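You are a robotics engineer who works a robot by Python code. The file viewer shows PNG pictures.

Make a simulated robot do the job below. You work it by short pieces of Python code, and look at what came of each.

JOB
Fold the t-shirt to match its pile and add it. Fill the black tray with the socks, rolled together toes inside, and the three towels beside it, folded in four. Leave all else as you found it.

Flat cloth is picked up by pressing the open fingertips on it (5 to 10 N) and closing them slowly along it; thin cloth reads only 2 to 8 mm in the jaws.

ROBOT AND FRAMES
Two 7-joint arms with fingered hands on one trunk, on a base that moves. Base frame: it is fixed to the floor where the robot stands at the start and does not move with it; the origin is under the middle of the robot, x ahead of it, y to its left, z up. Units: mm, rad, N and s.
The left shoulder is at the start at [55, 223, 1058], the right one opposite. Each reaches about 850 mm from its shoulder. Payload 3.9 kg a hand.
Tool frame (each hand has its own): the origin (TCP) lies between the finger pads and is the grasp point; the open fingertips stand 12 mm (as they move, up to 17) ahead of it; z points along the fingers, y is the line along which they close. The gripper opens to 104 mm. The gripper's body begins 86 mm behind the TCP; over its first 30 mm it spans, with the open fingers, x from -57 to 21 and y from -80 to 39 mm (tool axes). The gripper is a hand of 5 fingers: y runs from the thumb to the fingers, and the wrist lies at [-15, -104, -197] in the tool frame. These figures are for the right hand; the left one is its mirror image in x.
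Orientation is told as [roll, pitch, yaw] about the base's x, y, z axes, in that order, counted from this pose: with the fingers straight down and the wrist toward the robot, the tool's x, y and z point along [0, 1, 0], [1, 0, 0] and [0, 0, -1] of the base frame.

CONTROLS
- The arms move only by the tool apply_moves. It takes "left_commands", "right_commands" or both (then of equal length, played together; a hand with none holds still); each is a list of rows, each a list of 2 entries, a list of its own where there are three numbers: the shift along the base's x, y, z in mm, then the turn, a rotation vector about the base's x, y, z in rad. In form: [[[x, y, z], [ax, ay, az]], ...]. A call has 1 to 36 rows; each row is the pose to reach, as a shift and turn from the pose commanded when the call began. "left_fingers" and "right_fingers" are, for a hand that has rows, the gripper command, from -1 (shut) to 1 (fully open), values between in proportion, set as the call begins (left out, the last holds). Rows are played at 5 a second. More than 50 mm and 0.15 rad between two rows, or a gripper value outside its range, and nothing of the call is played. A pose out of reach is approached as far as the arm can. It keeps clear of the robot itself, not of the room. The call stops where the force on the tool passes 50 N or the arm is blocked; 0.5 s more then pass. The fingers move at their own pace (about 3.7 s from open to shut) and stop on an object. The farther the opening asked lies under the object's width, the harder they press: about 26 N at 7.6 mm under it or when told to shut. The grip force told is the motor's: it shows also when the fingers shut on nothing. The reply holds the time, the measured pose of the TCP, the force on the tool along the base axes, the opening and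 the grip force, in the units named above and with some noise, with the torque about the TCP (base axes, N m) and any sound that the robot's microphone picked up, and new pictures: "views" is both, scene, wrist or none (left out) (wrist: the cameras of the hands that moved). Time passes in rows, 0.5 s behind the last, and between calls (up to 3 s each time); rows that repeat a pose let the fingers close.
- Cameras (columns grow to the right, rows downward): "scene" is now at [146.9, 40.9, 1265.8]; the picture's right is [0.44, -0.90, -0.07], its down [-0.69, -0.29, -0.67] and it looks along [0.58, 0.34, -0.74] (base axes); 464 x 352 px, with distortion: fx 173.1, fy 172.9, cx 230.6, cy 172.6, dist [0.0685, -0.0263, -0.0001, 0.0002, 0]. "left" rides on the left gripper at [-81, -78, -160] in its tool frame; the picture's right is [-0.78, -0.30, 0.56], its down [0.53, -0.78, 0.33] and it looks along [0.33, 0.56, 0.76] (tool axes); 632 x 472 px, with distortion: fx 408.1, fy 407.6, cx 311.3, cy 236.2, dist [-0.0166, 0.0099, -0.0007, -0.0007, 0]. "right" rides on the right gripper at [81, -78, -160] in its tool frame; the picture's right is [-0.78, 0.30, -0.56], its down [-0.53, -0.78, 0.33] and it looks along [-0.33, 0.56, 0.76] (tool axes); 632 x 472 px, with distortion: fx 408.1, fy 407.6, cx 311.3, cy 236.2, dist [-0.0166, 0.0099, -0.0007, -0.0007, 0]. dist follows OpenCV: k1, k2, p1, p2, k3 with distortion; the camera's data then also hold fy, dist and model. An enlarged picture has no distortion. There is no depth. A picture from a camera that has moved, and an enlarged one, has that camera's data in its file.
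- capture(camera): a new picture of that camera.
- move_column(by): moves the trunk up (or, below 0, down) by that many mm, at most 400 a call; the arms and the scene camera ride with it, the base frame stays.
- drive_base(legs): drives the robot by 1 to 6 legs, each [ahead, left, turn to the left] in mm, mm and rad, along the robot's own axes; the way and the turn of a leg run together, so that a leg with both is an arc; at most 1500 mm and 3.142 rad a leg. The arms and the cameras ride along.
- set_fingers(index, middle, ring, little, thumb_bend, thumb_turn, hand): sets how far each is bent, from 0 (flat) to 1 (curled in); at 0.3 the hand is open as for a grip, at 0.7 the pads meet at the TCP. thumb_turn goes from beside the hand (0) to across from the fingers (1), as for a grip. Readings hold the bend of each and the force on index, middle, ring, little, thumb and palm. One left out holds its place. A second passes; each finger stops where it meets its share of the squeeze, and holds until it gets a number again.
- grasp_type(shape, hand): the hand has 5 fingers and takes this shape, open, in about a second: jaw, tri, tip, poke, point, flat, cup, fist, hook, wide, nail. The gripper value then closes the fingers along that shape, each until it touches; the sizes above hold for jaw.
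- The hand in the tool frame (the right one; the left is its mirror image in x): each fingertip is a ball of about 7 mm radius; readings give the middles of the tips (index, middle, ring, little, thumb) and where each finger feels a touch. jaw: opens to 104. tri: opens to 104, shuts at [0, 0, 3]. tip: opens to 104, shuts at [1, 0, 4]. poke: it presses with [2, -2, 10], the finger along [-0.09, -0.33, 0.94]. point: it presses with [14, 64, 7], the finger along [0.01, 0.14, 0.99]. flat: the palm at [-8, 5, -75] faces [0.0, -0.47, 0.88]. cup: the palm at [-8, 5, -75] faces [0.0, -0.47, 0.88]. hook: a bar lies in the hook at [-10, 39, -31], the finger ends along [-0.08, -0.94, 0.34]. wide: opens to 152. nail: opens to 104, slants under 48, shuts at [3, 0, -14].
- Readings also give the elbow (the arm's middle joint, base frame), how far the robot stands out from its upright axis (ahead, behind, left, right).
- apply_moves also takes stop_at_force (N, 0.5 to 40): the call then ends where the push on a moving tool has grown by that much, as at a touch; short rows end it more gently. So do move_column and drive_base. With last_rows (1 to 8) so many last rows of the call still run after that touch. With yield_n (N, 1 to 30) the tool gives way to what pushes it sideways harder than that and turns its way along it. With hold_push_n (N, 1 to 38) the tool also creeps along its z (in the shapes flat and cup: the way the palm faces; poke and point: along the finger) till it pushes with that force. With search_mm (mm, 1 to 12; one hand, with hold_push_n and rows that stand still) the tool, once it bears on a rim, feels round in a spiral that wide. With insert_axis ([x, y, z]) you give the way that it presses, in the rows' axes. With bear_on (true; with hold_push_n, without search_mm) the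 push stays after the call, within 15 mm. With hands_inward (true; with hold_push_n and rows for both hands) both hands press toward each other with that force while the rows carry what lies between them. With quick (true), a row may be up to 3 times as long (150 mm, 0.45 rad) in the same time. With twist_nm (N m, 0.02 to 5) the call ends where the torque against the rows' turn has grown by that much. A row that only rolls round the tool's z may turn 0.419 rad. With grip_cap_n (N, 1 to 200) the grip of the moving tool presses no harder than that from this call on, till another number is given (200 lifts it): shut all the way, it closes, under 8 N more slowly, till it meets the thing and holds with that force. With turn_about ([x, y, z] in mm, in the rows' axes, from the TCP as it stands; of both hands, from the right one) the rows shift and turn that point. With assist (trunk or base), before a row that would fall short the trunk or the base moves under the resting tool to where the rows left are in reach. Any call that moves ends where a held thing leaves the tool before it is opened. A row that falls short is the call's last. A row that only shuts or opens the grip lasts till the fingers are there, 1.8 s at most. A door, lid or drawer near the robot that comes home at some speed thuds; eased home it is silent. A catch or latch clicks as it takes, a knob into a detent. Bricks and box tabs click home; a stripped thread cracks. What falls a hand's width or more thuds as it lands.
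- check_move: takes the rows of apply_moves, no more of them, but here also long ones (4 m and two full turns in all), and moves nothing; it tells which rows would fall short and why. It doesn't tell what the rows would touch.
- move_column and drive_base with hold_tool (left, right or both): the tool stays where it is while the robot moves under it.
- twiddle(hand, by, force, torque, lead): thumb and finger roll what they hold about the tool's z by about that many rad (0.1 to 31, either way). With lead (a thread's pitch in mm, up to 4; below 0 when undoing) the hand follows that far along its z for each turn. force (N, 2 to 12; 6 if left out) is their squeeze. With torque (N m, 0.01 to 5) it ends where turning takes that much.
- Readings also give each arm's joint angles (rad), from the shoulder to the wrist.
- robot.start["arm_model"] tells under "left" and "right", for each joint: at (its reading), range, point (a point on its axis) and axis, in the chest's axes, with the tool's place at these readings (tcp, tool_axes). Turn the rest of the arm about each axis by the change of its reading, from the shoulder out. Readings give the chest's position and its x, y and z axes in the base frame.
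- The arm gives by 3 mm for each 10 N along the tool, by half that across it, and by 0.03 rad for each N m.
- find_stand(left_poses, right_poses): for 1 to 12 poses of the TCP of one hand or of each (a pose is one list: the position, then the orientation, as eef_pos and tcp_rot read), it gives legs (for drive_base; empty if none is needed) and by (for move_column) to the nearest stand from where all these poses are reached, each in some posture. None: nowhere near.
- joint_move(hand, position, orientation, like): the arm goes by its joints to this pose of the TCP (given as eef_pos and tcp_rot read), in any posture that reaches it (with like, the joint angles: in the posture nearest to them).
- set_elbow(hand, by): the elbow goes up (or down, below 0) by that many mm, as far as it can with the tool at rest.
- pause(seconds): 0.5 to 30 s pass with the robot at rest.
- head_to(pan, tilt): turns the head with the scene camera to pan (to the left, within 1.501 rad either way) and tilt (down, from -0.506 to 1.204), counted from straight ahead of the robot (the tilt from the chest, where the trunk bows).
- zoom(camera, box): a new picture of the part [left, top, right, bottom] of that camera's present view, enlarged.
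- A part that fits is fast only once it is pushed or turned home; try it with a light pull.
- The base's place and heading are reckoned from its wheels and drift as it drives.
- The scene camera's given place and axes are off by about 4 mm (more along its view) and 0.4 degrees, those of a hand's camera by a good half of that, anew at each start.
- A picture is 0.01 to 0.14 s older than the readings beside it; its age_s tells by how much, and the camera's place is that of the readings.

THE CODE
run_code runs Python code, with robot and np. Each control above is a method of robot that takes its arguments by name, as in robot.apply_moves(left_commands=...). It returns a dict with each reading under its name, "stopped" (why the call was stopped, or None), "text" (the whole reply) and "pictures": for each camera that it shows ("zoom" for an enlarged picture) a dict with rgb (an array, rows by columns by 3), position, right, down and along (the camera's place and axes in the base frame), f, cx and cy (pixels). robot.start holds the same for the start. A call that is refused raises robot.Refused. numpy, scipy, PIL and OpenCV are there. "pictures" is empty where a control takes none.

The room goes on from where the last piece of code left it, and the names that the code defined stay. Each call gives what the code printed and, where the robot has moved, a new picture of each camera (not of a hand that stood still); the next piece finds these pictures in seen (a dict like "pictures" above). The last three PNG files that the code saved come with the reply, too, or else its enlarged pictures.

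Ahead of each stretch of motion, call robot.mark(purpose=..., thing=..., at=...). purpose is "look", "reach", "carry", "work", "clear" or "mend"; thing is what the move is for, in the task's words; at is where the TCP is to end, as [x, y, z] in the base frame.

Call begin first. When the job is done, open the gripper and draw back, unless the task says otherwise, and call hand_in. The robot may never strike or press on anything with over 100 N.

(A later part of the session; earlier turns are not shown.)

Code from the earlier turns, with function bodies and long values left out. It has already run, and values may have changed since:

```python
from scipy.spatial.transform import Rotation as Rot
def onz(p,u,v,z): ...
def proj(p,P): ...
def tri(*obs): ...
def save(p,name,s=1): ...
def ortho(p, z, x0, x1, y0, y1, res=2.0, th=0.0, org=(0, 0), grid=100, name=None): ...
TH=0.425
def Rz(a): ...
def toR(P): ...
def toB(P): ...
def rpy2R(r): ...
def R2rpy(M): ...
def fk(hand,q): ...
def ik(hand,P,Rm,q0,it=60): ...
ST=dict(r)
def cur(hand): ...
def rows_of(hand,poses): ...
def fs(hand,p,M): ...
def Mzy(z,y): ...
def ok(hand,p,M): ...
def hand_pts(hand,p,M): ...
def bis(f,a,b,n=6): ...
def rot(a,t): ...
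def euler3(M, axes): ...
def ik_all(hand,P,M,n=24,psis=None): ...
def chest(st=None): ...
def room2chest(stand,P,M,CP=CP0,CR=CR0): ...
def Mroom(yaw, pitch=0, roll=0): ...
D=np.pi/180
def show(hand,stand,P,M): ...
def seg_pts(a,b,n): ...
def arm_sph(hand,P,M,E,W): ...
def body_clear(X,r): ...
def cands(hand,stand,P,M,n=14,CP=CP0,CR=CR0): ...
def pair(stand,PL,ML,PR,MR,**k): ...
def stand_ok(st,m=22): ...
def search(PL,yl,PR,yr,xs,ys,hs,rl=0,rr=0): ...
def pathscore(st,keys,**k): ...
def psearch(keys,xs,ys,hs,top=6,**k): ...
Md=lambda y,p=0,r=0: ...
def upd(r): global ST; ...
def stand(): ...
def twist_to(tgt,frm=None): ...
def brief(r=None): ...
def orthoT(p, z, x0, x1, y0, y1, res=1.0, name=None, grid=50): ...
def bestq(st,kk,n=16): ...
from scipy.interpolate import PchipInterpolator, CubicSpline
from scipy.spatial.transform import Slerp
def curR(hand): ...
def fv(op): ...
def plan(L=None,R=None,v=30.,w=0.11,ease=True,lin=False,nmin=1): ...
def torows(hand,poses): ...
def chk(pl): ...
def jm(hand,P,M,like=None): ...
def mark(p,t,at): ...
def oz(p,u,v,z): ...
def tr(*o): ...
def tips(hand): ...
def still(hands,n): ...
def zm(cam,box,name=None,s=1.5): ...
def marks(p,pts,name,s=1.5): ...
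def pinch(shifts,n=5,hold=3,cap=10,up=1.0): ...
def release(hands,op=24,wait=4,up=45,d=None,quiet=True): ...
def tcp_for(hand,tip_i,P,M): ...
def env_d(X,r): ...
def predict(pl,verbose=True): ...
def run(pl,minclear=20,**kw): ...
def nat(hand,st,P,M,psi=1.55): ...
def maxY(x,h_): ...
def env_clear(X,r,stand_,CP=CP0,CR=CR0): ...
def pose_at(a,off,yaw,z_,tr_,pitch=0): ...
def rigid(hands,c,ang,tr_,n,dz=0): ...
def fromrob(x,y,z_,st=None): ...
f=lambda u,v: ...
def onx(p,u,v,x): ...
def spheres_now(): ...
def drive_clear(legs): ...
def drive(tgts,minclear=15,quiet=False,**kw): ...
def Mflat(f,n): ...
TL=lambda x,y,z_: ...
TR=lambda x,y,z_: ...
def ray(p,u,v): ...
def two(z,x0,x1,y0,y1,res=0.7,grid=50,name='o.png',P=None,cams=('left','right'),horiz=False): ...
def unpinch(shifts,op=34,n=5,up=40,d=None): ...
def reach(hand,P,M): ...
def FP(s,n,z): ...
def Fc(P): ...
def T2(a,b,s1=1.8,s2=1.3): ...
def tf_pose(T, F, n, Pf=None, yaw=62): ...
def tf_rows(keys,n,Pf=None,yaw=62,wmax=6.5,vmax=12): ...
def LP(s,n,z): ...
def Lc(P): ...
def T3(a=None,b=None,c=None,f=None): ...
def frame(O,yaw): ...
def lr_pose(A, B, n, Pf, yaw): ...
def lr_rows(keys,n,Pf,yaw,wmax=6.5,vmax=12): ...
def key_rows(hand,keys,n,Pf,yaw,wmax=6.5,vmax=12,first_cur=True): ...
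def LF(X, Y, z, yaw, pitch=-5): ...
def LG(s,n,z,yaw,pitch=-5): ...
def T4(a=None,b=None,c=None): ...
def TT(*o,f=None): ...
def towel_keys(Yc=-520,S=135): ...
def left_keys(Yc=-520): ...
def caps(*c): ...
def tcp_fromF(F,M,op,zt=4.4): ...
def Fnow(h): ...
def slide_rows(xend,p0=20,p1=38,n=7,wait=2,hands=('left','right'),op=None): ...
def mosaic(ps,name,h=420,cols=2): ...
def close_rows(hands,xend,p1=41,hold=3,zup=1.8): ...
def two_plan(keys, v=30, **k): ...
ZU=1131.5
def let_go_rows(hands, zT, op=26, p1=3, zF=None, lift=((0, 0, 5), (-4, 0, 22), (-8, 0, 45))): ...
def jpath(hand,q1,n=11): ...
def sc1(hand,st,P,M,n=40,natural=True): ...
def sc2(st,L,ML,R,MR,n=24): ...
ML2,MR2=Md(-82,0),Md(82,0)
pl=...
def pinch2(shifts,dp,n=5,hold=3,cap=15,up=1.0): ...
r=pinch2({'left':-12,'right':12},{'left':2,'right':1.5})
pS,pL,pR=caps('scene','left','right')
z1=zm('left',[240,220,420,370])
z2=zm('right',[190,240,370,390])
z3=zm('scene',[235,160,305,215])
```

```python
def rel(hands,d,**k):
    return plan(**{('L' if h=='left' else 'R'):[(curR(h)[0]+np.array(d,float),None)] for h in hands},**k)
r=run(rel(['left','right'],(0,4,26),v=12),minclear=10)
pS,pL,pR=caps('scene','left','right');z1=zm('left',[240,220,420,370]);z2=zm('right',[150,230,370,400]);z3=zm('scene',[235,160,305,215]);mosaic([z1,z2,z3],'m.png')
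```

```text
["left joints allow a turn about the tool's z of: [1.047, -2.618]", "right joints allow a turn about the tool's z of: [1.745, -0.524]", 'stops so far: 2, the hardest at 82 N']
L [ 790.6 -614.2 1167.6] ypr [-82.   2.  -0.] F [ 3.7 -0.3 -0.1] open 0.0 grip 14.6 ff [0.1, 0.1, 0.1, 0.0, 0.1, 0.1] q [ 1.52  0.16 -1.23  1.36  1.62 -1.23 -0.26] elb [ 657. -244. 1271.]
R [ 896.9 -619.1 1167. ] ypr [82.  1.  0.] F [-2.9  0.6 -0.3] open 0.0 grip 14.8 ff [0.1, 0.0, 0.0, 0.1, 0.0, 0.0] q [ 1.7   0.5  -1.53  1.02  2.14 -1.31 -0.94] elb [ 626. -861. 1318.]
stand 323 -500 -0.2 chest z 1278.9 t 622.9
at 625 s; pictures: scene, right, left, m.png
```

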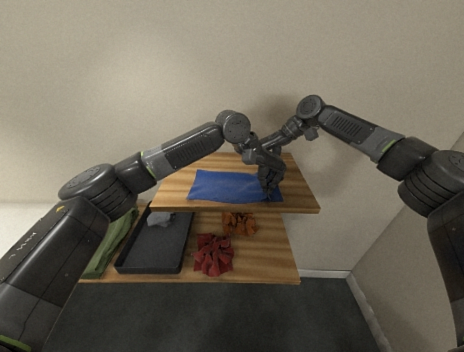

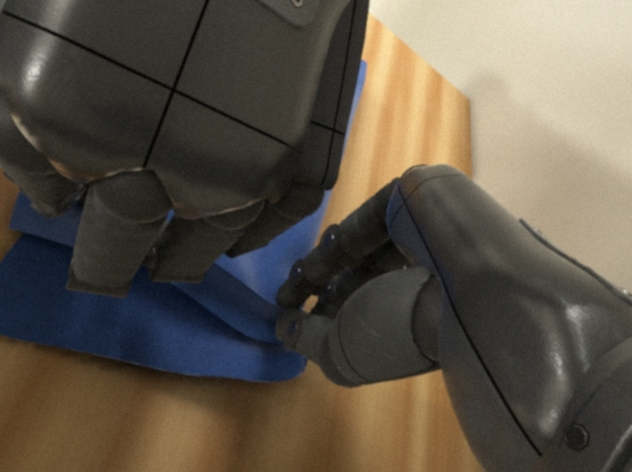

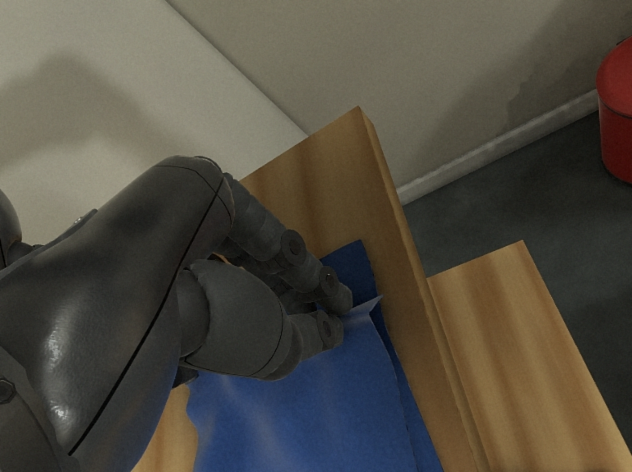

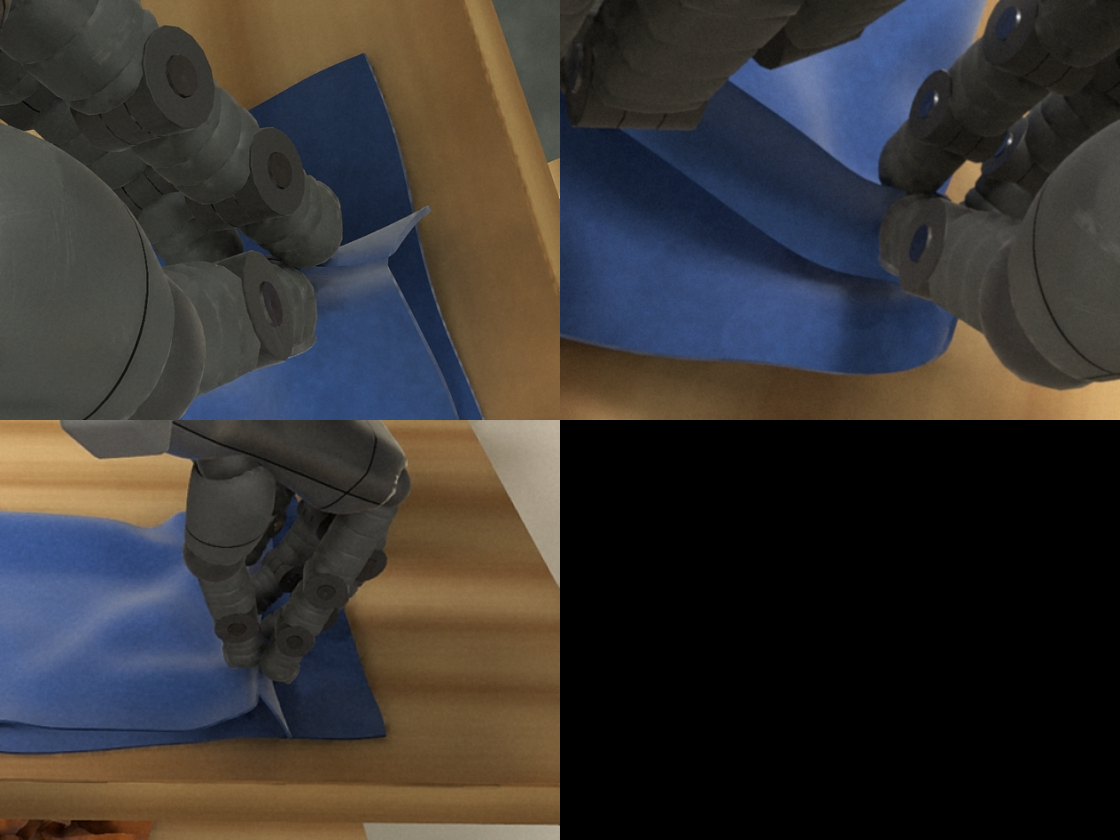

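```python
print('shelf corner',oz(pL,358,107,ZU),oz(pL,240,175,ZU),oz(pL,420,270,ZU),'lower corner',oz(pL,361,240,ZU+1.5),oz(pR,275,381,ZU+1.5),oz(pR,100,355,ZU+1.5))
for st_ in [(323,-500,0),(323,-560,0),(323,-615,0),(350,-600,0)]:
    L=[((756,-760,1138),Md(-82,-18)),((756,-760,1138),Md(-72,-18)),((756,-630,1275),Md(-82,0)),((756,-500,1152),Md(-82,15))]
    R=[((861,-760,1138),Md(82,18)),((861,-630,1275),Md(82,5)),((861,-500,1152),Md(82,0))]
    print(st_,[sc1('left',st_,P,M) for P,M in L],[sc1('right',st_,P,M) for P,M in R],sc2(st_,L[0][0],L[0][1],R[0][0],R[0][1]))
```

```text
shelf corner [ 751.5 -756.8 1131.5] [ 860.  -764.7 1131.5] [ 748.4 -628.4 1131.5] lower corner [ 774.7 -659.3 1133. ] [ 906.8 -644.7 1133. ] [ 824.7 -656.7 1133. ]
(323, -500, 0) [None, None, 81, 109] [121, 122, 116] -999
(323, -560, 0) [24, 27, 100, 109] [133, 126, 98] 9
(323, -615, 0) [63, 65, 117, 109] [133, 113, 81] 9
(350, -600, 0) [59, 61, 116, 109] [133, 124, 93] 9
at 625 s; pictures: none, as the robot has not moved
```

```python
mark('mend','blue towel',[757,-737,1150])
pl=plan(L=[((790,-622,1151),None),((758,-634,1150),None)],R=[((895,-626,1150),None),((862.5,-638,1149),None)],v=12)
r=run(pl,quiet=True,minclear=8)
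r=drive((323,-603,-0.2),minclear=-50)
pS,pL,pR=caps('scene','left','right');z3=zm('scene',[170,150,320,230],'z.png',1.6)
```

```text
drive clearance {('left', 'upper'): (1, 29), ('right', 'upper'): (0, 29), ('right', 'bracket2'): (25, 25)}
['stops so far: 2, the hardest at 82 N']
L [ 757.1 -736.  1150.4] ypr [-82.   2.  -0.] F [2.6 0.4 0. ] open 0.0 grip 15.1 ff [0.0, 0.0, 0.0, 0.0, 0.1, 0.0] q [ 1.49  0.15 -1.25  1.48  1.55 -1.19 -0.14] elb [ 658. -349. 1260.]
R [ 861.7 -740.1 1149.2] ypr [82.  1.  0.] F [-2.   0.  -0.1] open 0.0 grip 15.4 ff [0.0, 0.0, 0.0, 0.1, 0.1, 0.1] q [ 1.68  0.65 -1.55  1.25  2.13 -1.23 -0.88] elb [  601. -1005.  1311.]
stand 324 -601 -0.4 chest z 1279.4 t 628.2
at 629 s; pictures: scene, right, left, z.png
```

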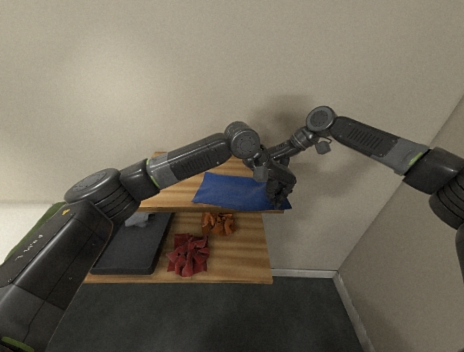

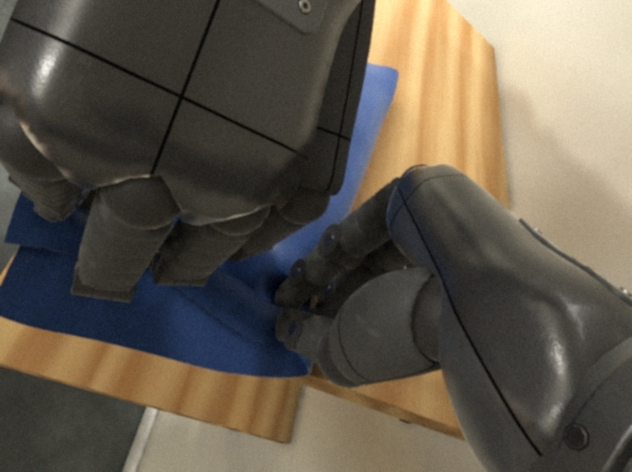

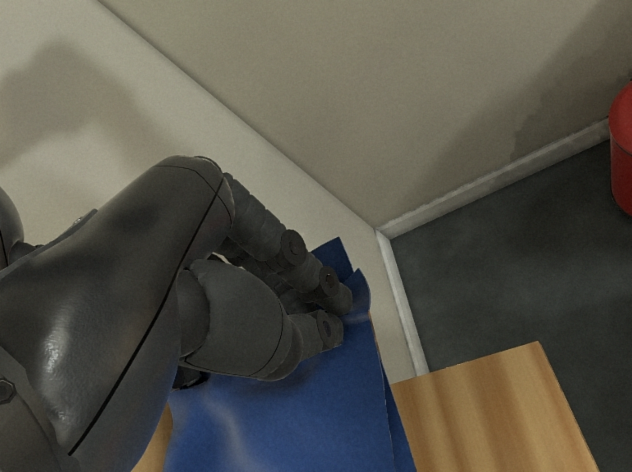

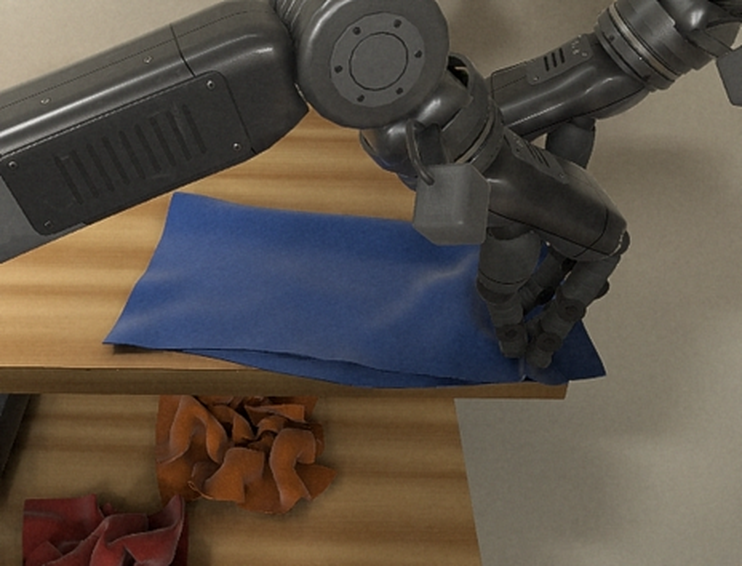

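```python
pl={}
for h,sg in (('left',1),('right',-1)):
    p,M=curR(h);yw=np.degrees(np.arctan2(M[1,1],M[0,1]));u=np.array([np.cos(yw*D),np.sin(yw*D),0])*sg;rows=[]
    for i in range(1,9):
        o=min(44,5.6*i);q=p+u*o/2;q[2]=p[2]+(1144.5-p[2])*min(1,i/1.5);rows.append((q,Md(yw,0)))
    rows+=[(q+[0,0,6],Md(yw,0)),(q+[0,0,14],Md(yw,0))];pl[h]=rows
mark('mend','blue towel',pl['left'][-1][0])
r=run(pl,lf=44,rf=44,minclear=-20)
pS,pL,pR=caps('scene','left','right');z1=zm('left',[220,170,440,400]);z2=zm('right',[0,200,370,450]);z3=zm('scene',[250,170,310,220]);z4=zm('scene',[180,160,310,230]);mosaic([z1,z2,z3,z4],'m.png')
```

```text
["left joints allow a turn about the tool's z of: [1.047, -2.094]", "right joints allow a turn about the tool's z of: [1.571, -1.047]", 'stops so far: 2, the hardest at 82 N']
L [ 760.1 -758.6 1161.3] ypr [-82.  -0.   0.] F [1.1 0.4 0.1] open 45.1 grip 0.0 ff [0.1, 0.0, 0.1, 0.0, 0.0, 0.0] q [ 1.53  0.06 -1.25  1.37  1.55 -1.23 -0.14] elb [ 659. -378. 1273.]
R [ 858.3 -762.2 1160.7] ypr [82. -0.  0.] F [ 0.   0.1 -0.4] open 44.0 grip 0.0 ff [0.0, 0.0, 0.1, 0.1, 0.0, 0.0] q [ 1.7   0.68 -1.53  1.26  2.12 -1.29 -0.88] elb [  595. -1014.  1315.]
stand 324 -601 -0.4 chest z 1279.4 t 631.1
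at 631 s; pictures: scene, right, left, m.png
```

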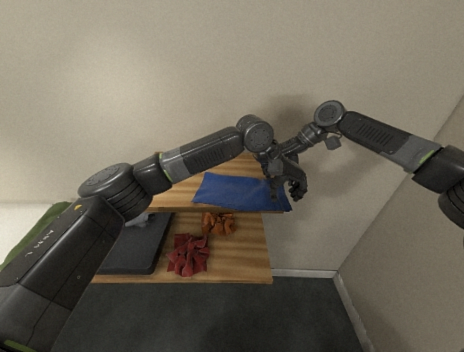

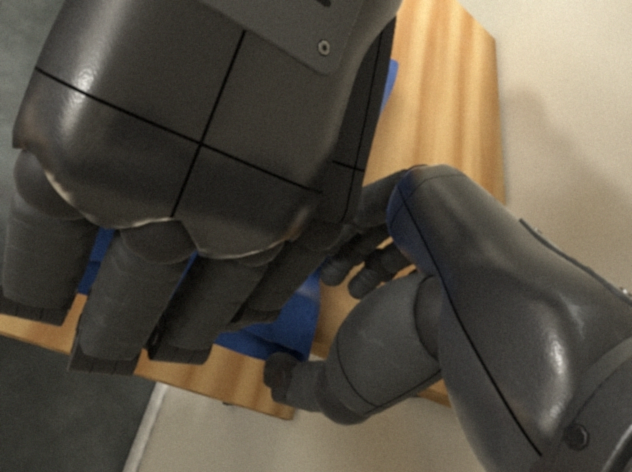

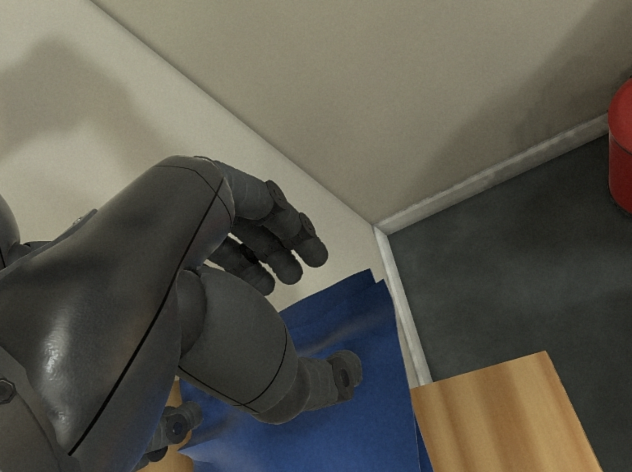

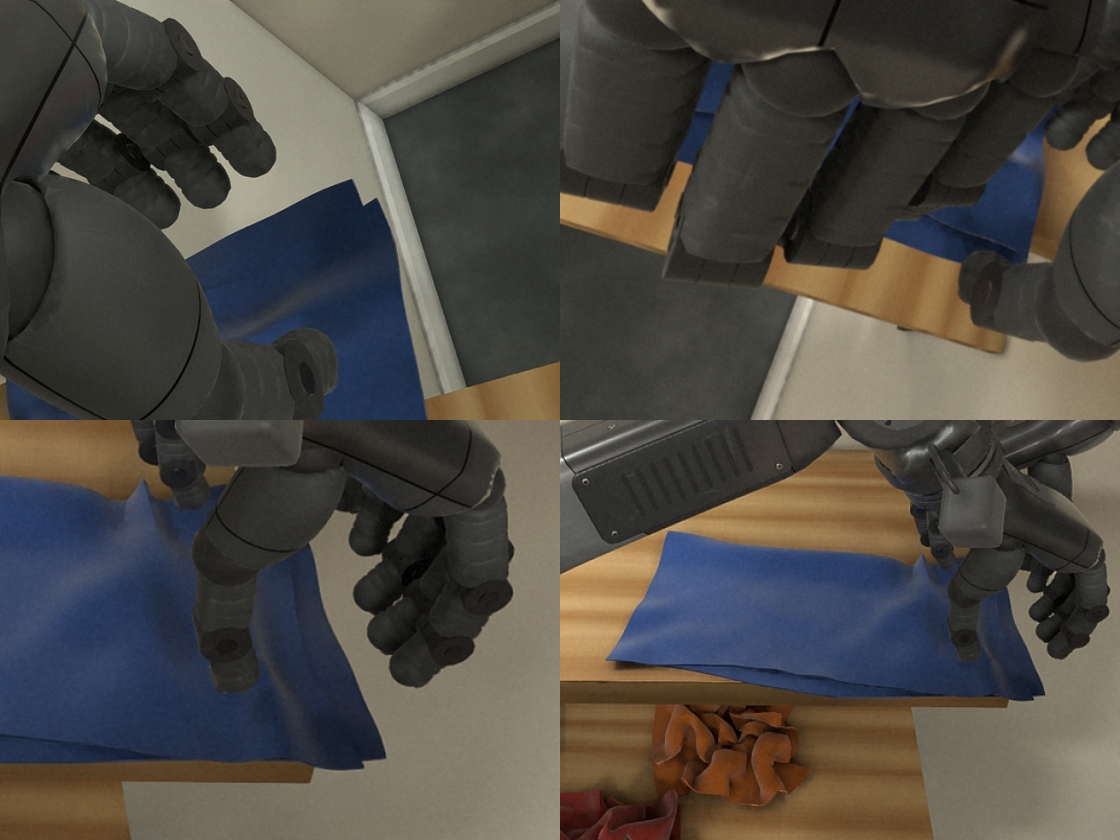

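```python
def mz(p,u,v,h=420):  # mosaic cell px -> picture px
    H,W=p['rgb'].shape[:2];return (p,u*W/(h*4/3),v*H/h)
print('lower near',tr((pL,370,269),mz(z3,385,338)),'top near',tr((pL,384,279),mz(z3,363,348)))
for z_ in (1124,1130,1136): print(z_,'far end',oz(pR,305,362,z_),oz(pR,268,358,z_),oz(pR,217,343,z_),'top',oz(*mz(z2,455,252),z_),oz(*mz(z2,375,215),z_))
print('shelf edge',oz(pR,318,356,ZU),oz(pR,440,392,ZU),oz(*mz(z3,313,345),ZU),oz(*mz(z3,5,342),ZU))
a=ortho(z4,ZU+2,720,940,-800,-440,res=0.4,th=TH,grid=20,name='o.png')
```

```text
lower near (array([ 739.1, -775.8, 1137.1]), [1.8, 1.8]) top near (array([ 732.8, -766.6, 1139.1]), [1.9, 1.9])
1124 far end [ 885.5 -773.5 1124. ] [ 862.9 -778.1 1124. ] [ 834.  -779.4 1124. ] top [ 881.6 -769.9 1124. ] [ 847.5 -767.5 1124. ]
1130 far end [ 881.9 -775.2 1130. ] [ 860.  -779.6 1130. ] [ 832.  -780.9 1130. ] top [ 878.1 -771.7 1130. ] [ 845.1 -769.4 1130. ]
1136 far end [ 878.3 -776.9 1136. ] [ 857.1 -781.2 1136. ] [ 829.9 -782.4 1136. ] top [ 874.7 -773.4 1136. ] [ 842.6 -771.2 1136. ]
shelf edge [ 888.3 -770.2 1131.5] [ 985.5 -764.4 1131.5] [ 740.4 -751.8 1131.5] [ 741.9 -650.  1131.5]
at 631 s; pictures: o.png
```

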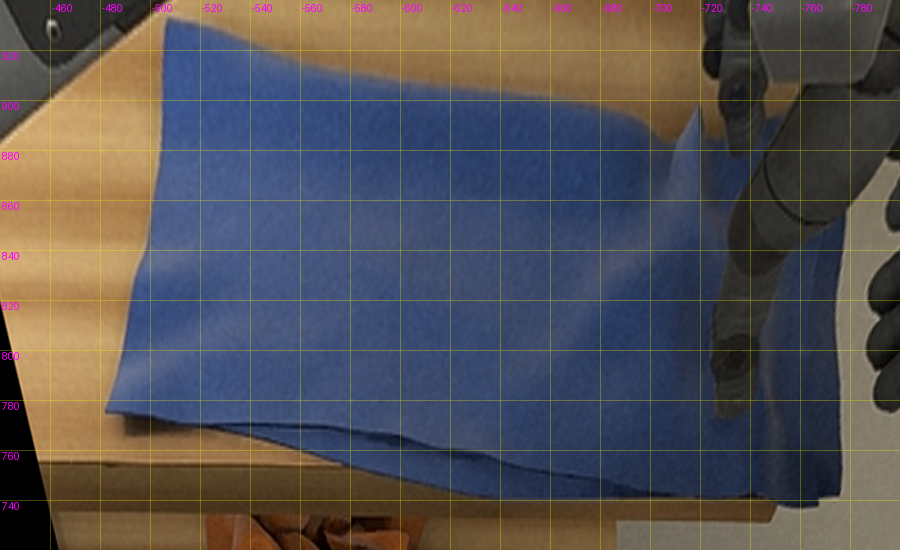

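```python
def io_pose(X,Yref,yaw,I,O,out):
    # I,O: (Y,z) of inner and outer tip centres; out=-1: outer side is -Y
    u=np.array([np.cos(yaw*D),np.sin(yaw*D),0]);fo=u[1]*out>0
    T,F=(I,O) if fo else (O,I);dy=(F[0]-T[0])/u[1];dz=F[1]-T[1]
    M=Md(yaw,np.degrees(np.arctan2(dz,dy)));Yc_=(I[0]+O[0])/2
    c=np.array([X+(Yc_-Yref)*u[0]/u[1],Yc_,(I[1]+O[1])/2]);return c-M@np.array([0,0,3.8]),M,np.hypot(dy,dz)-14.6
def io_rows(spec,keys,out,hold=3,wmax=7.5,vmax=12):
    info={h:[io_pose(X,keys[-1][0][0],yw,I,O,out) for I,O in keys] for h,(X,yw) in spec.items()}
    dt=np.zeros(len(keys)-1)
    for h,f in info.items():
        f[0]=(*curR(h),ST[h+'_opening'])
        for i in range(len(dt)): dt[i]=max(dt[i],abs(f[i+1][2]-f[i][2])/5.6,np.degrees(np.linalg.norm(Rot.from_matrix(f[i+1][1]@f[i][1].T).as_rotvec()))/wmax,np.linalg.norm(f[i+1][0]-f[i][0])/vmax)
    T=np.r_[0,np.cumsum(dt)];N=int(np.ceil(T[-1]));s=np.minimum(np.arange(1,N+1),T[-1]);pl={}
    for h,f in info.items():
        rows=list(zip(PchipInterpolator(T,np.array([a[0] for a in f]))(s),Slerp(T,Rot.from_matrix([a[1] for a in f]))(s).as_matrix()));pl[h]=rows+[rows[-1]]*hold
    return pl,dt.round(1)
spec={'left':(757,-86),'right':(860,84)}
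K=[((-736,1145),(-790,1123)),((-724,1144),(-770,1123.5)),((-733,1143.5),(-768,1135)),((-743,1143),(-757.5,1145))]
a={h:io_pose(X,-743,yw,*K[0],-1) for h,(X,yw) in spec.items()};b={h:io_pose(X,-743,yw,*K[1],-1) for h,(X,yw) in spec.items()}
pl=plan(L=[(a['left'][0]+[0,-3,10],a['left'][1]),a['left'][:2],b['left'][:2]],R=[(a['right'][0]+[0,-3,10],a['right'][1]),a['right'][:2],b['right'][:2]],v=14)
print(a['left'][2],len(pl['left']),chk(pl));predict(pl)
```

```text
43.83165697913545 7 ['every row is in reach']
pred left {} elbow end [ 651. -459. 1307.] q [ 1.64 -0.18 -1.39  1.04  1.61 -1.53 -0.27]
pred right {} elbow end [  578. -1043.  1250.] q [ 1.44  0.78 -1.35  1.26  2.39 -1.13 -1.18]
at 631 s; pictures: scene
```

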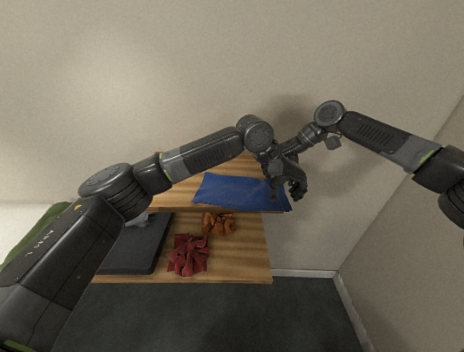

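```python
mark('reach','blue towel',b['left'][0])
r=run(pl,lf=36,rf=36,minclear=-20)
print(tips('left'),tips('right'))
pS,pL,pR=caps('scene','left','right');z1=zm('left',[220,170,440,400]);z2=zm('right',[120,220,370,430]);z3=zm('scene',[255,175,310,222]);mosaic([z1,z2,z3],'m.png')
```

```text
["left joints allow a turn about the tool's z of: [0.524, -1.396]", "right joints allow a turn about the tool's z of: [0.873, -1.222]", 'stops so far: 2, the hardest at 82 N']
L [ 757.1 -749.5 1136.8] ypr [-86. -24.  -0.] F [ 0.6 -0.3  0. ] open 34.8 grip 0.1 ff [0.1, 0.0, 0.0, 0.0, 0.1, 0.0] q [ 1.71 -0.18 -1.5   1.03  1.73 -1.46 -0.28] elb [ 646. -454. 1325.]
R [ 859.6 -749.3 1137.1] ypr [84. 24.  0.] F [-0.7 -2.   0. ] open 36.6 grip 0.1 ff [0.1, 0.0, 0.0, 0.0, 0.0, 0.0] q [ 1.44  0.78 -1.35  1.26  2.39 -1.13 -1.18] elb [  576. -1040.  1253.]
stand 324 -601 -0.4 chest z 1279.4 t 633.2
[[ 752.8 -771.4 1123. ]
 [ 769.5 -770.4 1123.2]
 [ 786.6 -771.2 1126.2]
 [ 802.4 -777.2 1136.6]
 [ 756.  -725.6 1143.1]] [[ 856.4 -724.8 1143.7]
 [ 873.2 -726.2 1143.9]
 [ 890.1 -728.7 1147.7]
 [ 904.1 -733.2 1159.9]
 [ 856.5 -772.7 1124.2]]
at 633 s; pictures: scene, right, left, m.png
```

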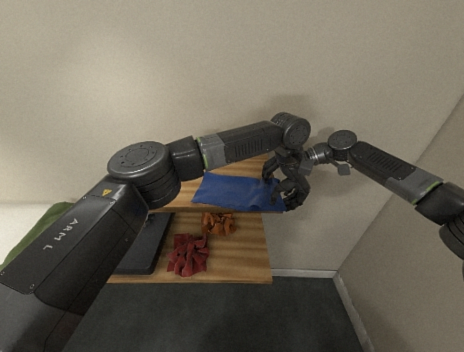

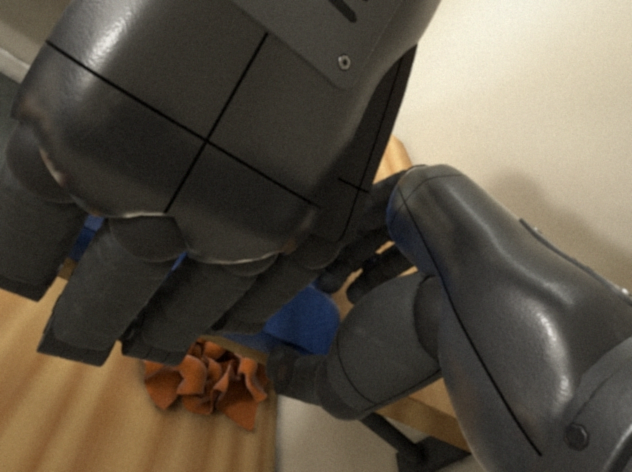

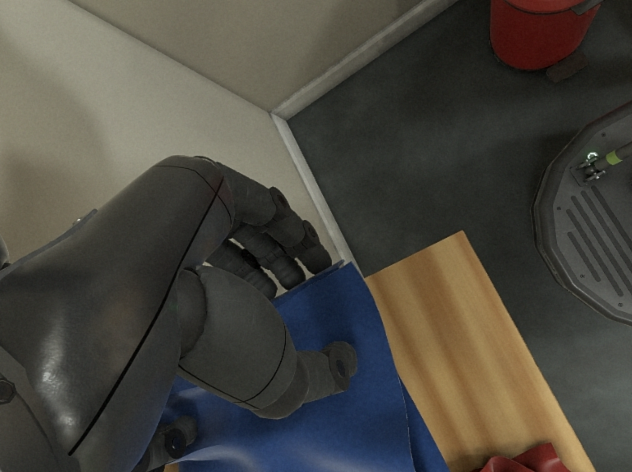

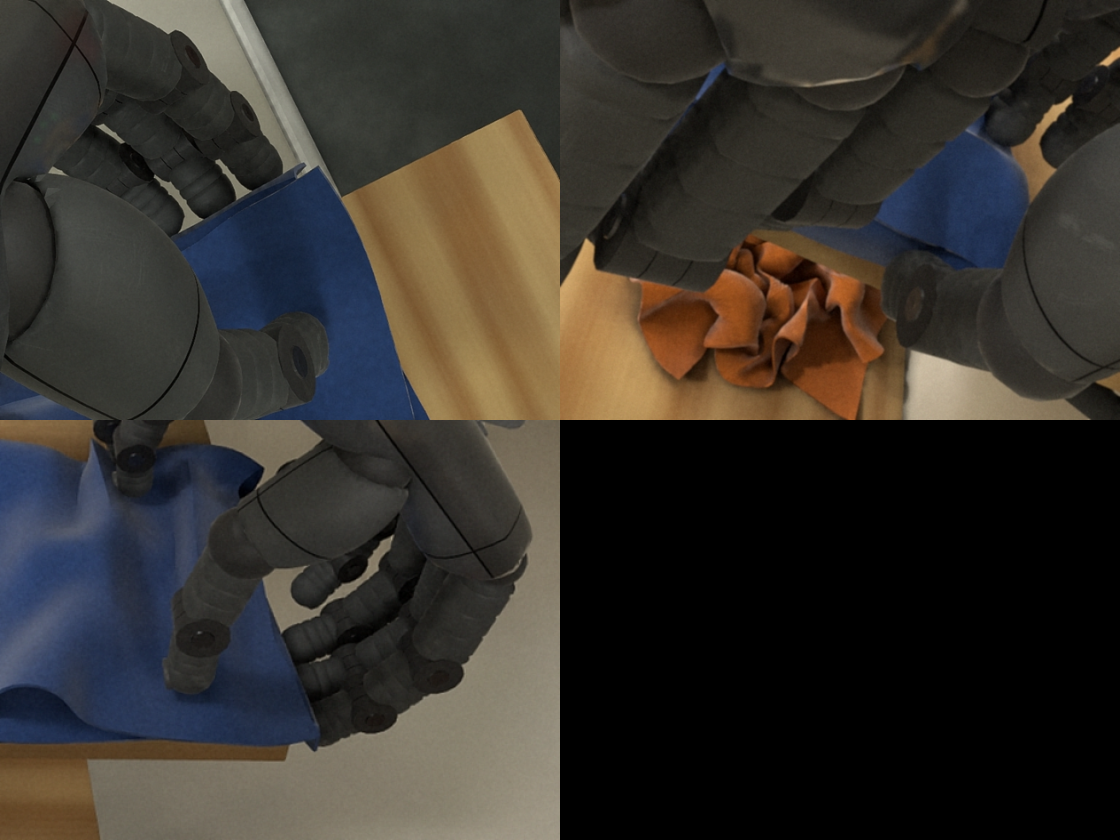

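```python
z1=zm('left',[265,225,375,310]);z2=zm('right',[210,270,360,385]);z3=zm('scene',[272,196,300,218]);z4=zm('scene',[180,160,310,230]);mosaic([z1,z2,z3,z4],'m.png')
print(onx(z3,230,200,738))
```

```text
[ 738.  -756.  1144.3]
at 633 s; pictures: m.png
```

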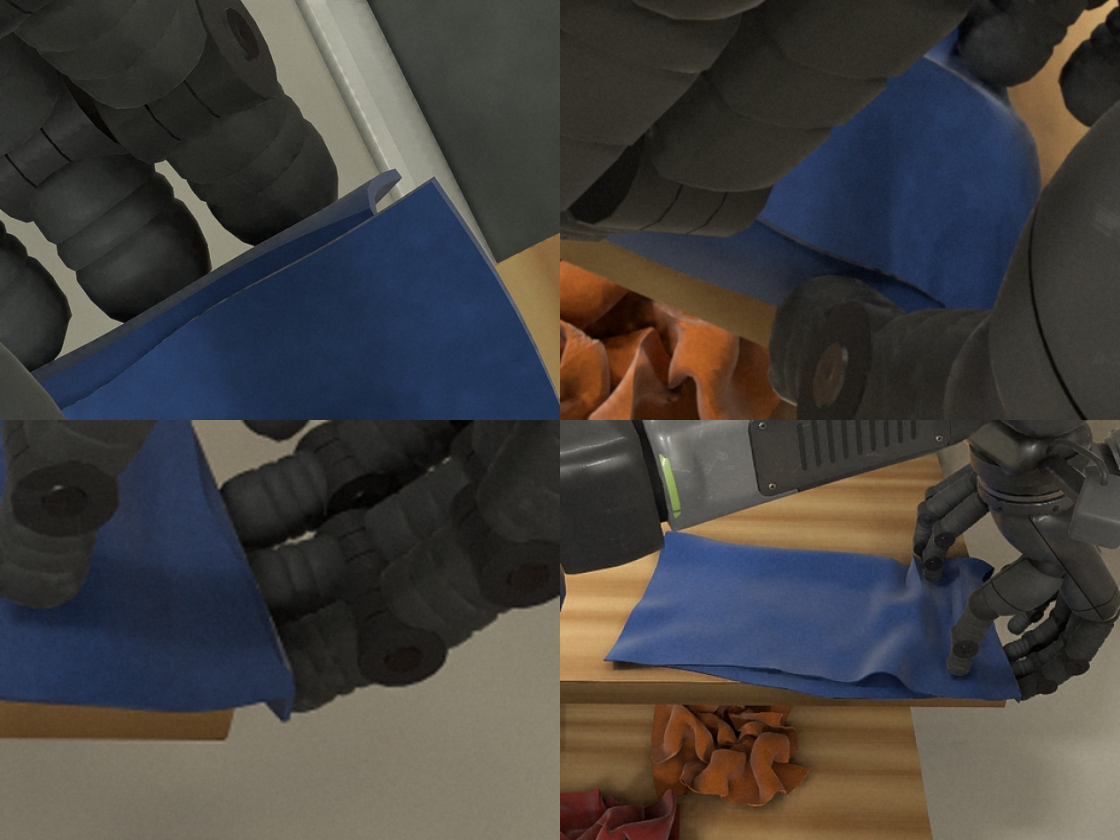

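```python
def io_plan(keys,spec,out=-1,Yref=-743,v=12,**k):
    P={h:[io_pose(X,Yref,yw,I,O,out)[:2] for I,O in keys] for h,(X,yw) in spec.items()}
    return plan(L=P.get('left'),R=P.get('right'),v=v,**k)
mark('mend','blue towel',[757,-770,1135])
pl=io_plan([((-726,1140.8),(-772,1120.8)),((-736,1140.8),(-782,1120.8)),((-745,1150),(-790,1128))],spec,v=7,lin=True)
r=run(pl,quiet=True,minclear=-30)
pl=io_plan([((-745,1151),(-803,1123)),((-744,1148),(-800,1115))],spec,v=8);print(chk(pl))
r=run(pl,lf=50,rf=50,minclear=-30)
print(tips('left'),tips('right'))
z1=zm('left',[220,190,440,400]);z2=zm('right',[170,250,380,430]);z3=zm('scene',[262,185,310,222]);z4=zm('scene',[180,160,310,230]);mosaic([z1,z2,z3,z4],'m.png')
```

```text
['every row is in reach']
["left joints allow a turn about the tool's z of: [0.0, -1.047]", "right joints allow a turn about the tool's z of: [0.873, -1.222]", 'stops so far: 2, the hardest at 82 N']
L [ 758.5 -774.4 1134.6] ypr [-86. -30.   0.] F [0.1 0.4 0.2] open 49.2 grip 0.2 ff [0.1, 0.1, 0.1, 0.0, 0.0, 0.1] q [ 1.73 -0.37 -1.52  0.75  1.71 -1.56 -0.37] elb [ 625. -516. 1327.]
R [ 857.3 -772.9 1135. ] ypr [84. 30. -0.] F [-0.7 -0.5 -0.8] open 48.8 grip 0.1 ff [0.1, 0.0, 0.0, 0.1, 0.0, 0.0] q [ 1.35  0.83 -1.27  1.23  2.48 -1.17 -1.3 ] elb [  561. -1052.  1235.]
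stand 324 -601 -0.4 chest z 1279.4 t 636.8
[[ 753.9 -800.9 1115.2]
 [ 771.3 -800.8 1115.1]
 [ 787.6 -800.8 1117.9]
 [ 803.7 -807.  1127.7]
 [ 756.3 -745.4 1148.8]] [[ 854.1 -743.6 1147.2]
 [ 870.8 -744.5 1148. ]
 [ 887.8 -747.8 1152. ]
 [ 902.3 -754.2 1162.4]
 [ 854.1 -799.3 1116.2]]
at 637 s; pictures: scene, right, left, m.png
```

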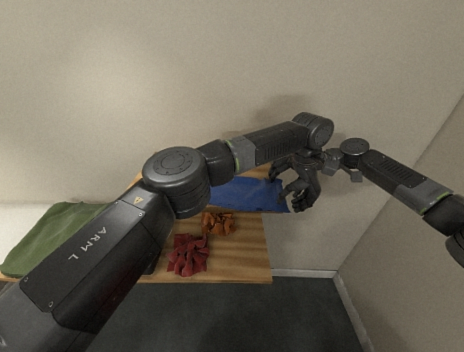

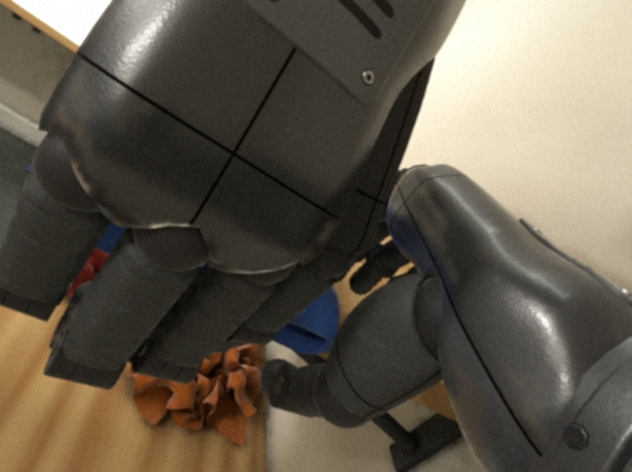

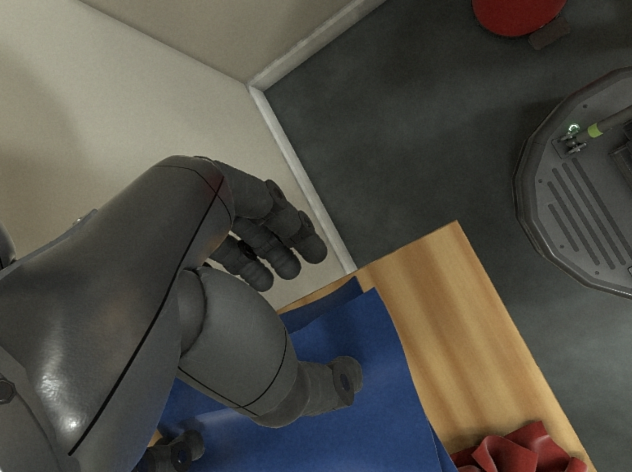

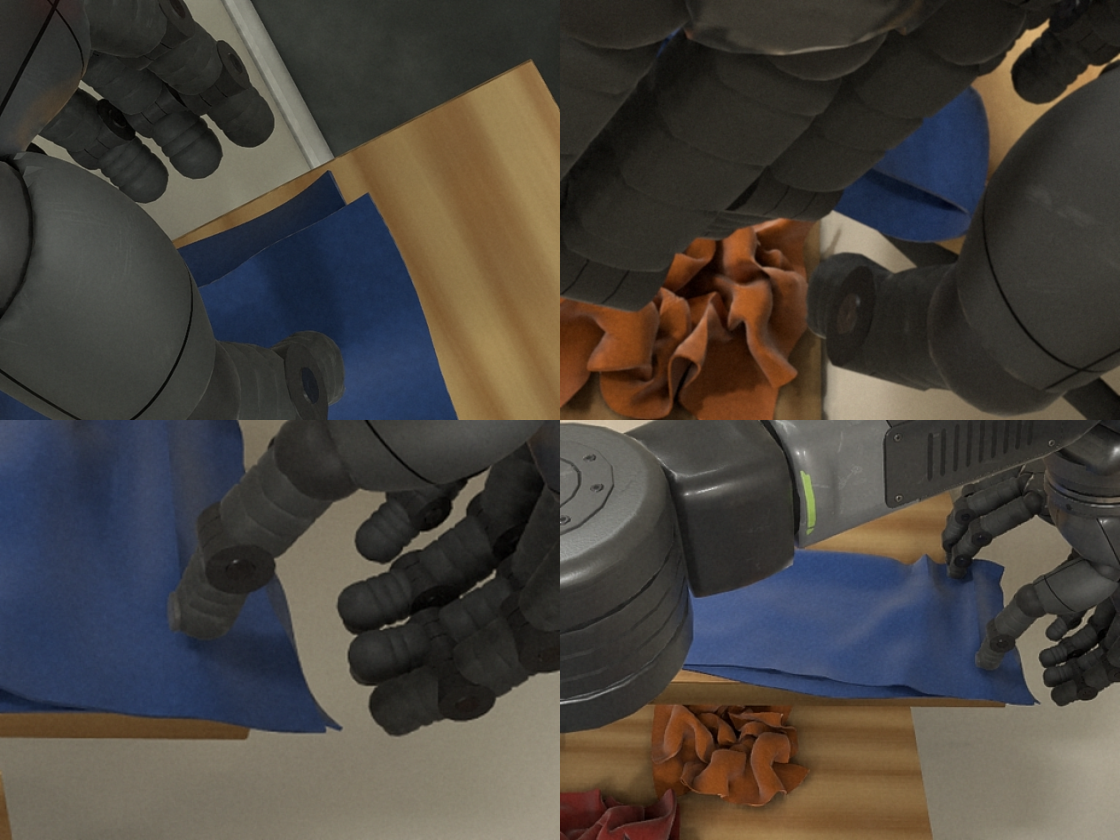

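```python
print('lower near',tr(mz(z1,330,171),mz(z3,342,309)),'top near',tr(mz(z1,368,193),mz(z3,326,311)))
z5=zm('scene',[270,180,306,216],'z.png',1.6)
print([ (z_,oz(*mz(z1,200,240),z_),oz(*mz(z2,400,241),z_),oz(*mz(z2,280,212),z_)) for z_ in (1115,1122,1130)])
```

```text
lower near (array([ 739.6, -777.3, 1124.8]), [2.5, 2.5]) top near (array([ 731.7, -769.5, 1133. ]), [2.5, 2.5])
[(1115, array([ 782.4, -778.2, 1115. ]), array([ 888.5, -769.1, 1115. ]), array([ 854.2, -777.1, 1115. ])), (1122, array([ 778.8, -778.6, 1122. ]), array([ 880.9, -777.6, 1122. ]), array([ 848.7, -785.1, 1122. ])), (1130, array([ 774.6, -779.2, 1130. ]), array([ 872.3, -787.3, 1130. ]), array([ 842.4, -794.2, 1130. ]))]
at 637 s; pictures: z.png
```

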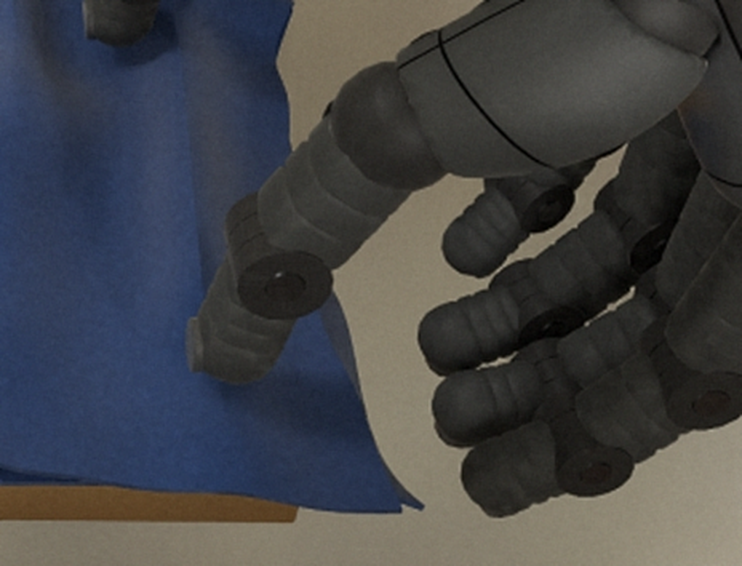

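```python
pl=io_plan([((-730,1147),(-799,1106.5)),((-702,1147),(-771,1106.5)),((-696,1149),(-768.5,1116)),((-693,1151),(-768.5,1127))],spec,v=9,lin=True);print(len(pl['left']),chk(pl),io_pose(757,-743,-86,(-702,1147),(-771,1106.5),-1)[2])
pl={h:[curR(h)]+x for h,x in pl.items()}
mark('reach','blue towel',pl['left'][-1][0])
r=run(pl,lf=65,rf=65,minclear=-30,stop_at_force=12) if False else run(pl,lf=65,rf=65,minclear=-30)
print(tips('left'),tips('right'))
z1=zm('left',[220,170,440,400]);z2=zm('right',[170,250,380,430]);z3=zm('scene',[262,185,310,222]);z4=zm('scene',[180,160,310,230]);mosaic([z1,z2,z3,z4],'m.png')
```

```text
8 ['every row is in reach'] 65.55316676672909
["left joints allow a turn about the tool's z of: [0.873, -1.92]", "right joints allow a turn about the tool's z of: [1.571, -1.047]", 'stops so far: 2, the hardest at 82 N']
L [ 756.3 -731.3 1143. ] ypr [-86. -18.   0.] F [ 0.3 -2.4 -0.1] open 64.8 grip 0.1 ff [0.2, 1.5, 0.9, 0.0, 0.0, 0.0] q [ 1.68 -0.04 -1.45  1.21  1.72 -1.39 -0.25] elb [ 655. -410. 1319.]
R [ 860.8 -733.1 1142.7] ypr [84. 18.  0.] F [-0.2 -0.7 -0.9] open 64.8 grip 0.1 ff [0.0, 0.0, 0.0, 0.0, 0.3, 0.0] q [ 1.52  0.73 -1.41  1.27  2.31 -1.14 -1.08] elb [  587. -1026.  1270.]
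stand 324 -601 -0.4 chest z 1279.4 t 640.2
[[ 752.5 -767.2 1127.3]
 [ 769.3 -767.1 1127.1]
 [ 785.7 -768.8 1130.8]
 [ 801.9 -771.8 1140.8]
 [ 755.1 -692.1 1152. ]] [[ 857.9 -693.2 1151.3]
 [ 874.5 -695.5 1151.2]
 [ 892.4 -697.6 1155. ]
 [ 907.  -701.2 1166.5]
 [ 857.4 -770.7 1127.1]]
at 640 s; pictures: scene, right, left, m.png
```

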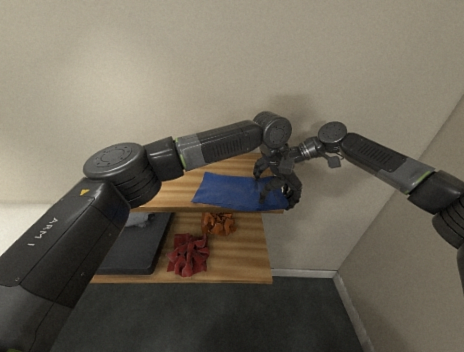

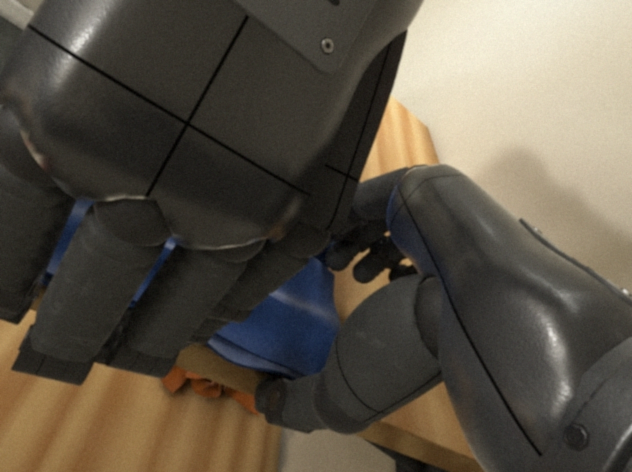

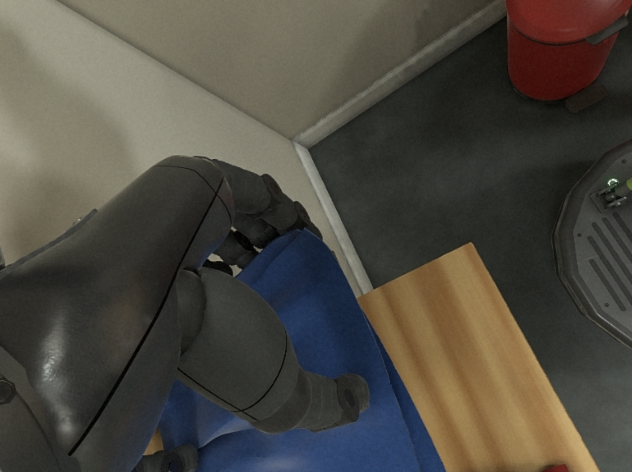

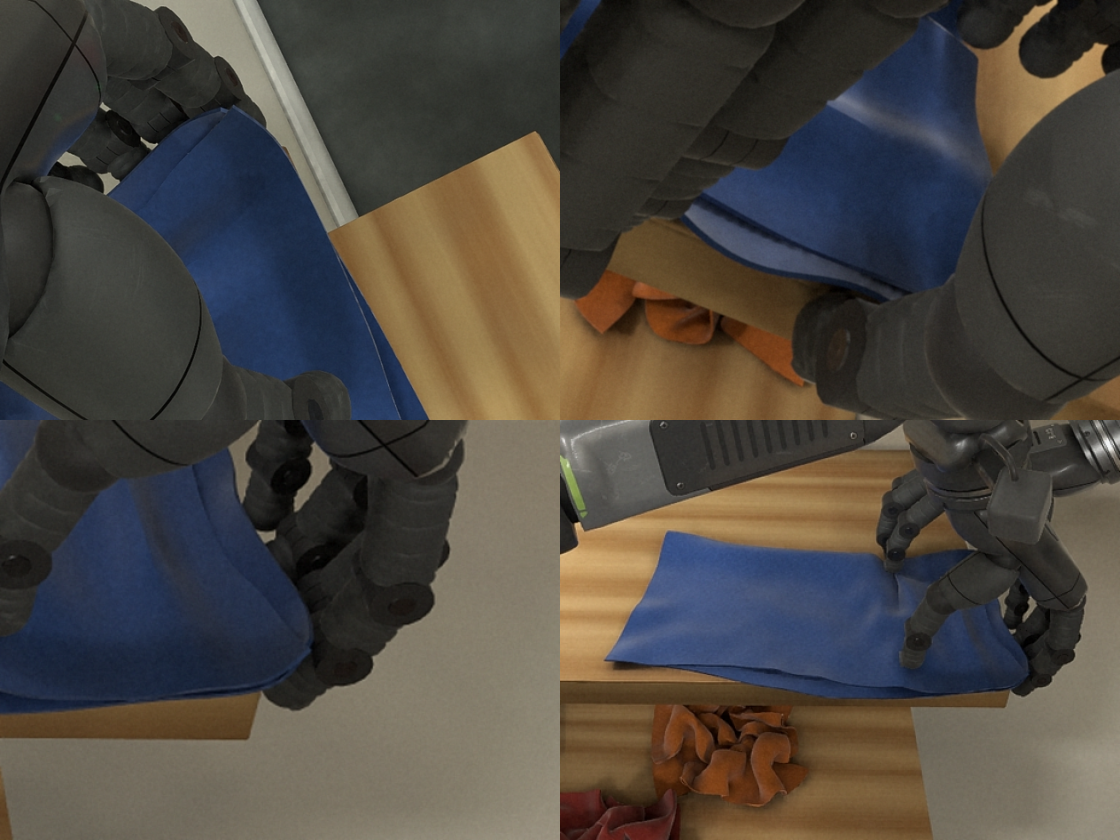

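```python
K=[((-692,1152),(-767.5,1127)),((-733,1150),(-769.5,1132.5)),((-744,1146.5),(-768,1138)),((-747,1144.5),(-761.6,1145.5))]
pl,dt=io_rows(spec,K,-1);print(dt,len(pl['left']),chk(pl))
mark('work','blue towel',pl['left'][-1][0])
r=run(pl,lf=0,rf=0,grip_cap_n=15,minclear=-30,quiet=True)
r=run(plan(L=[(curR('left')[0]+[0,4,24],Md(-86,-2))],R=[(curR('right')[0]+[0,4,24],Md(84,3))],v=12),minclear=-30)
print(tips('left'),tips('right'))
z1=zm('left',[220,200,440,400]);z2=zm('right',[170,230,380,430]);z3=zm('scene',[258,175,310,218]);z4=zm('scene',[180,160,310,230]);mosaic([z1,z2,z3,z4],'m.png')
```

```text
[6.9 2.7 3.1] 16 ['every row is in reach']
["left joints allow a turn about the tool's z of: [1.047, -2.094]", "right joints allow a turn about the tool's z of: [1.571, -0.873]", 'stops so far: 2, the hardest at 82 N']
L [ 757.9 -750.  1172.6] ypr [-86.  -2.  -0.] F [0.2 0.5 0.1] open 0.0 grip 14.9 ff [0.0, 0.0, 0.0, 0.0, 0.0, 0.0] q [ 1.68  0.08 -1.41  1.34  1.78 -1.16 -0.25] elb [ 657. -371. 1318.]
R [ 859.7 -749.3 1173.1] ypr [84.  3. -0.] F [-0.2 -0.1 -0.4] open 1.5 grip 14.4 ff [0.1, 0.1, 0.0, 0.0, 0.1, 0.0] q [ 1.7   0.66 -1.5   1.24  2.15 -1.29 -0.92] elb [  598. -1009.  1315.]
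stand 324 -601 -0.4 chest z 1279.4 t 647.0
[[ 748.  -751.8 1169.1]
 [ 768.5 -753.3 1168.4]
 [ 784.2 -747.9 1171.6]
 [ 799.3 -748.4 1184.8]
 [ 758.9 -750.4 1169.3]] [[ 854.5 -750.  1171. ]
 [ 870.  -751.6 1169.9]
 [ 887.4 -752.4 1173. ]
 [ 901.9 -754.1 1185.5]
 [ 858.5 -765.6 1170.3]]
at 650 s; pictures: scene, right, left, m.png
```

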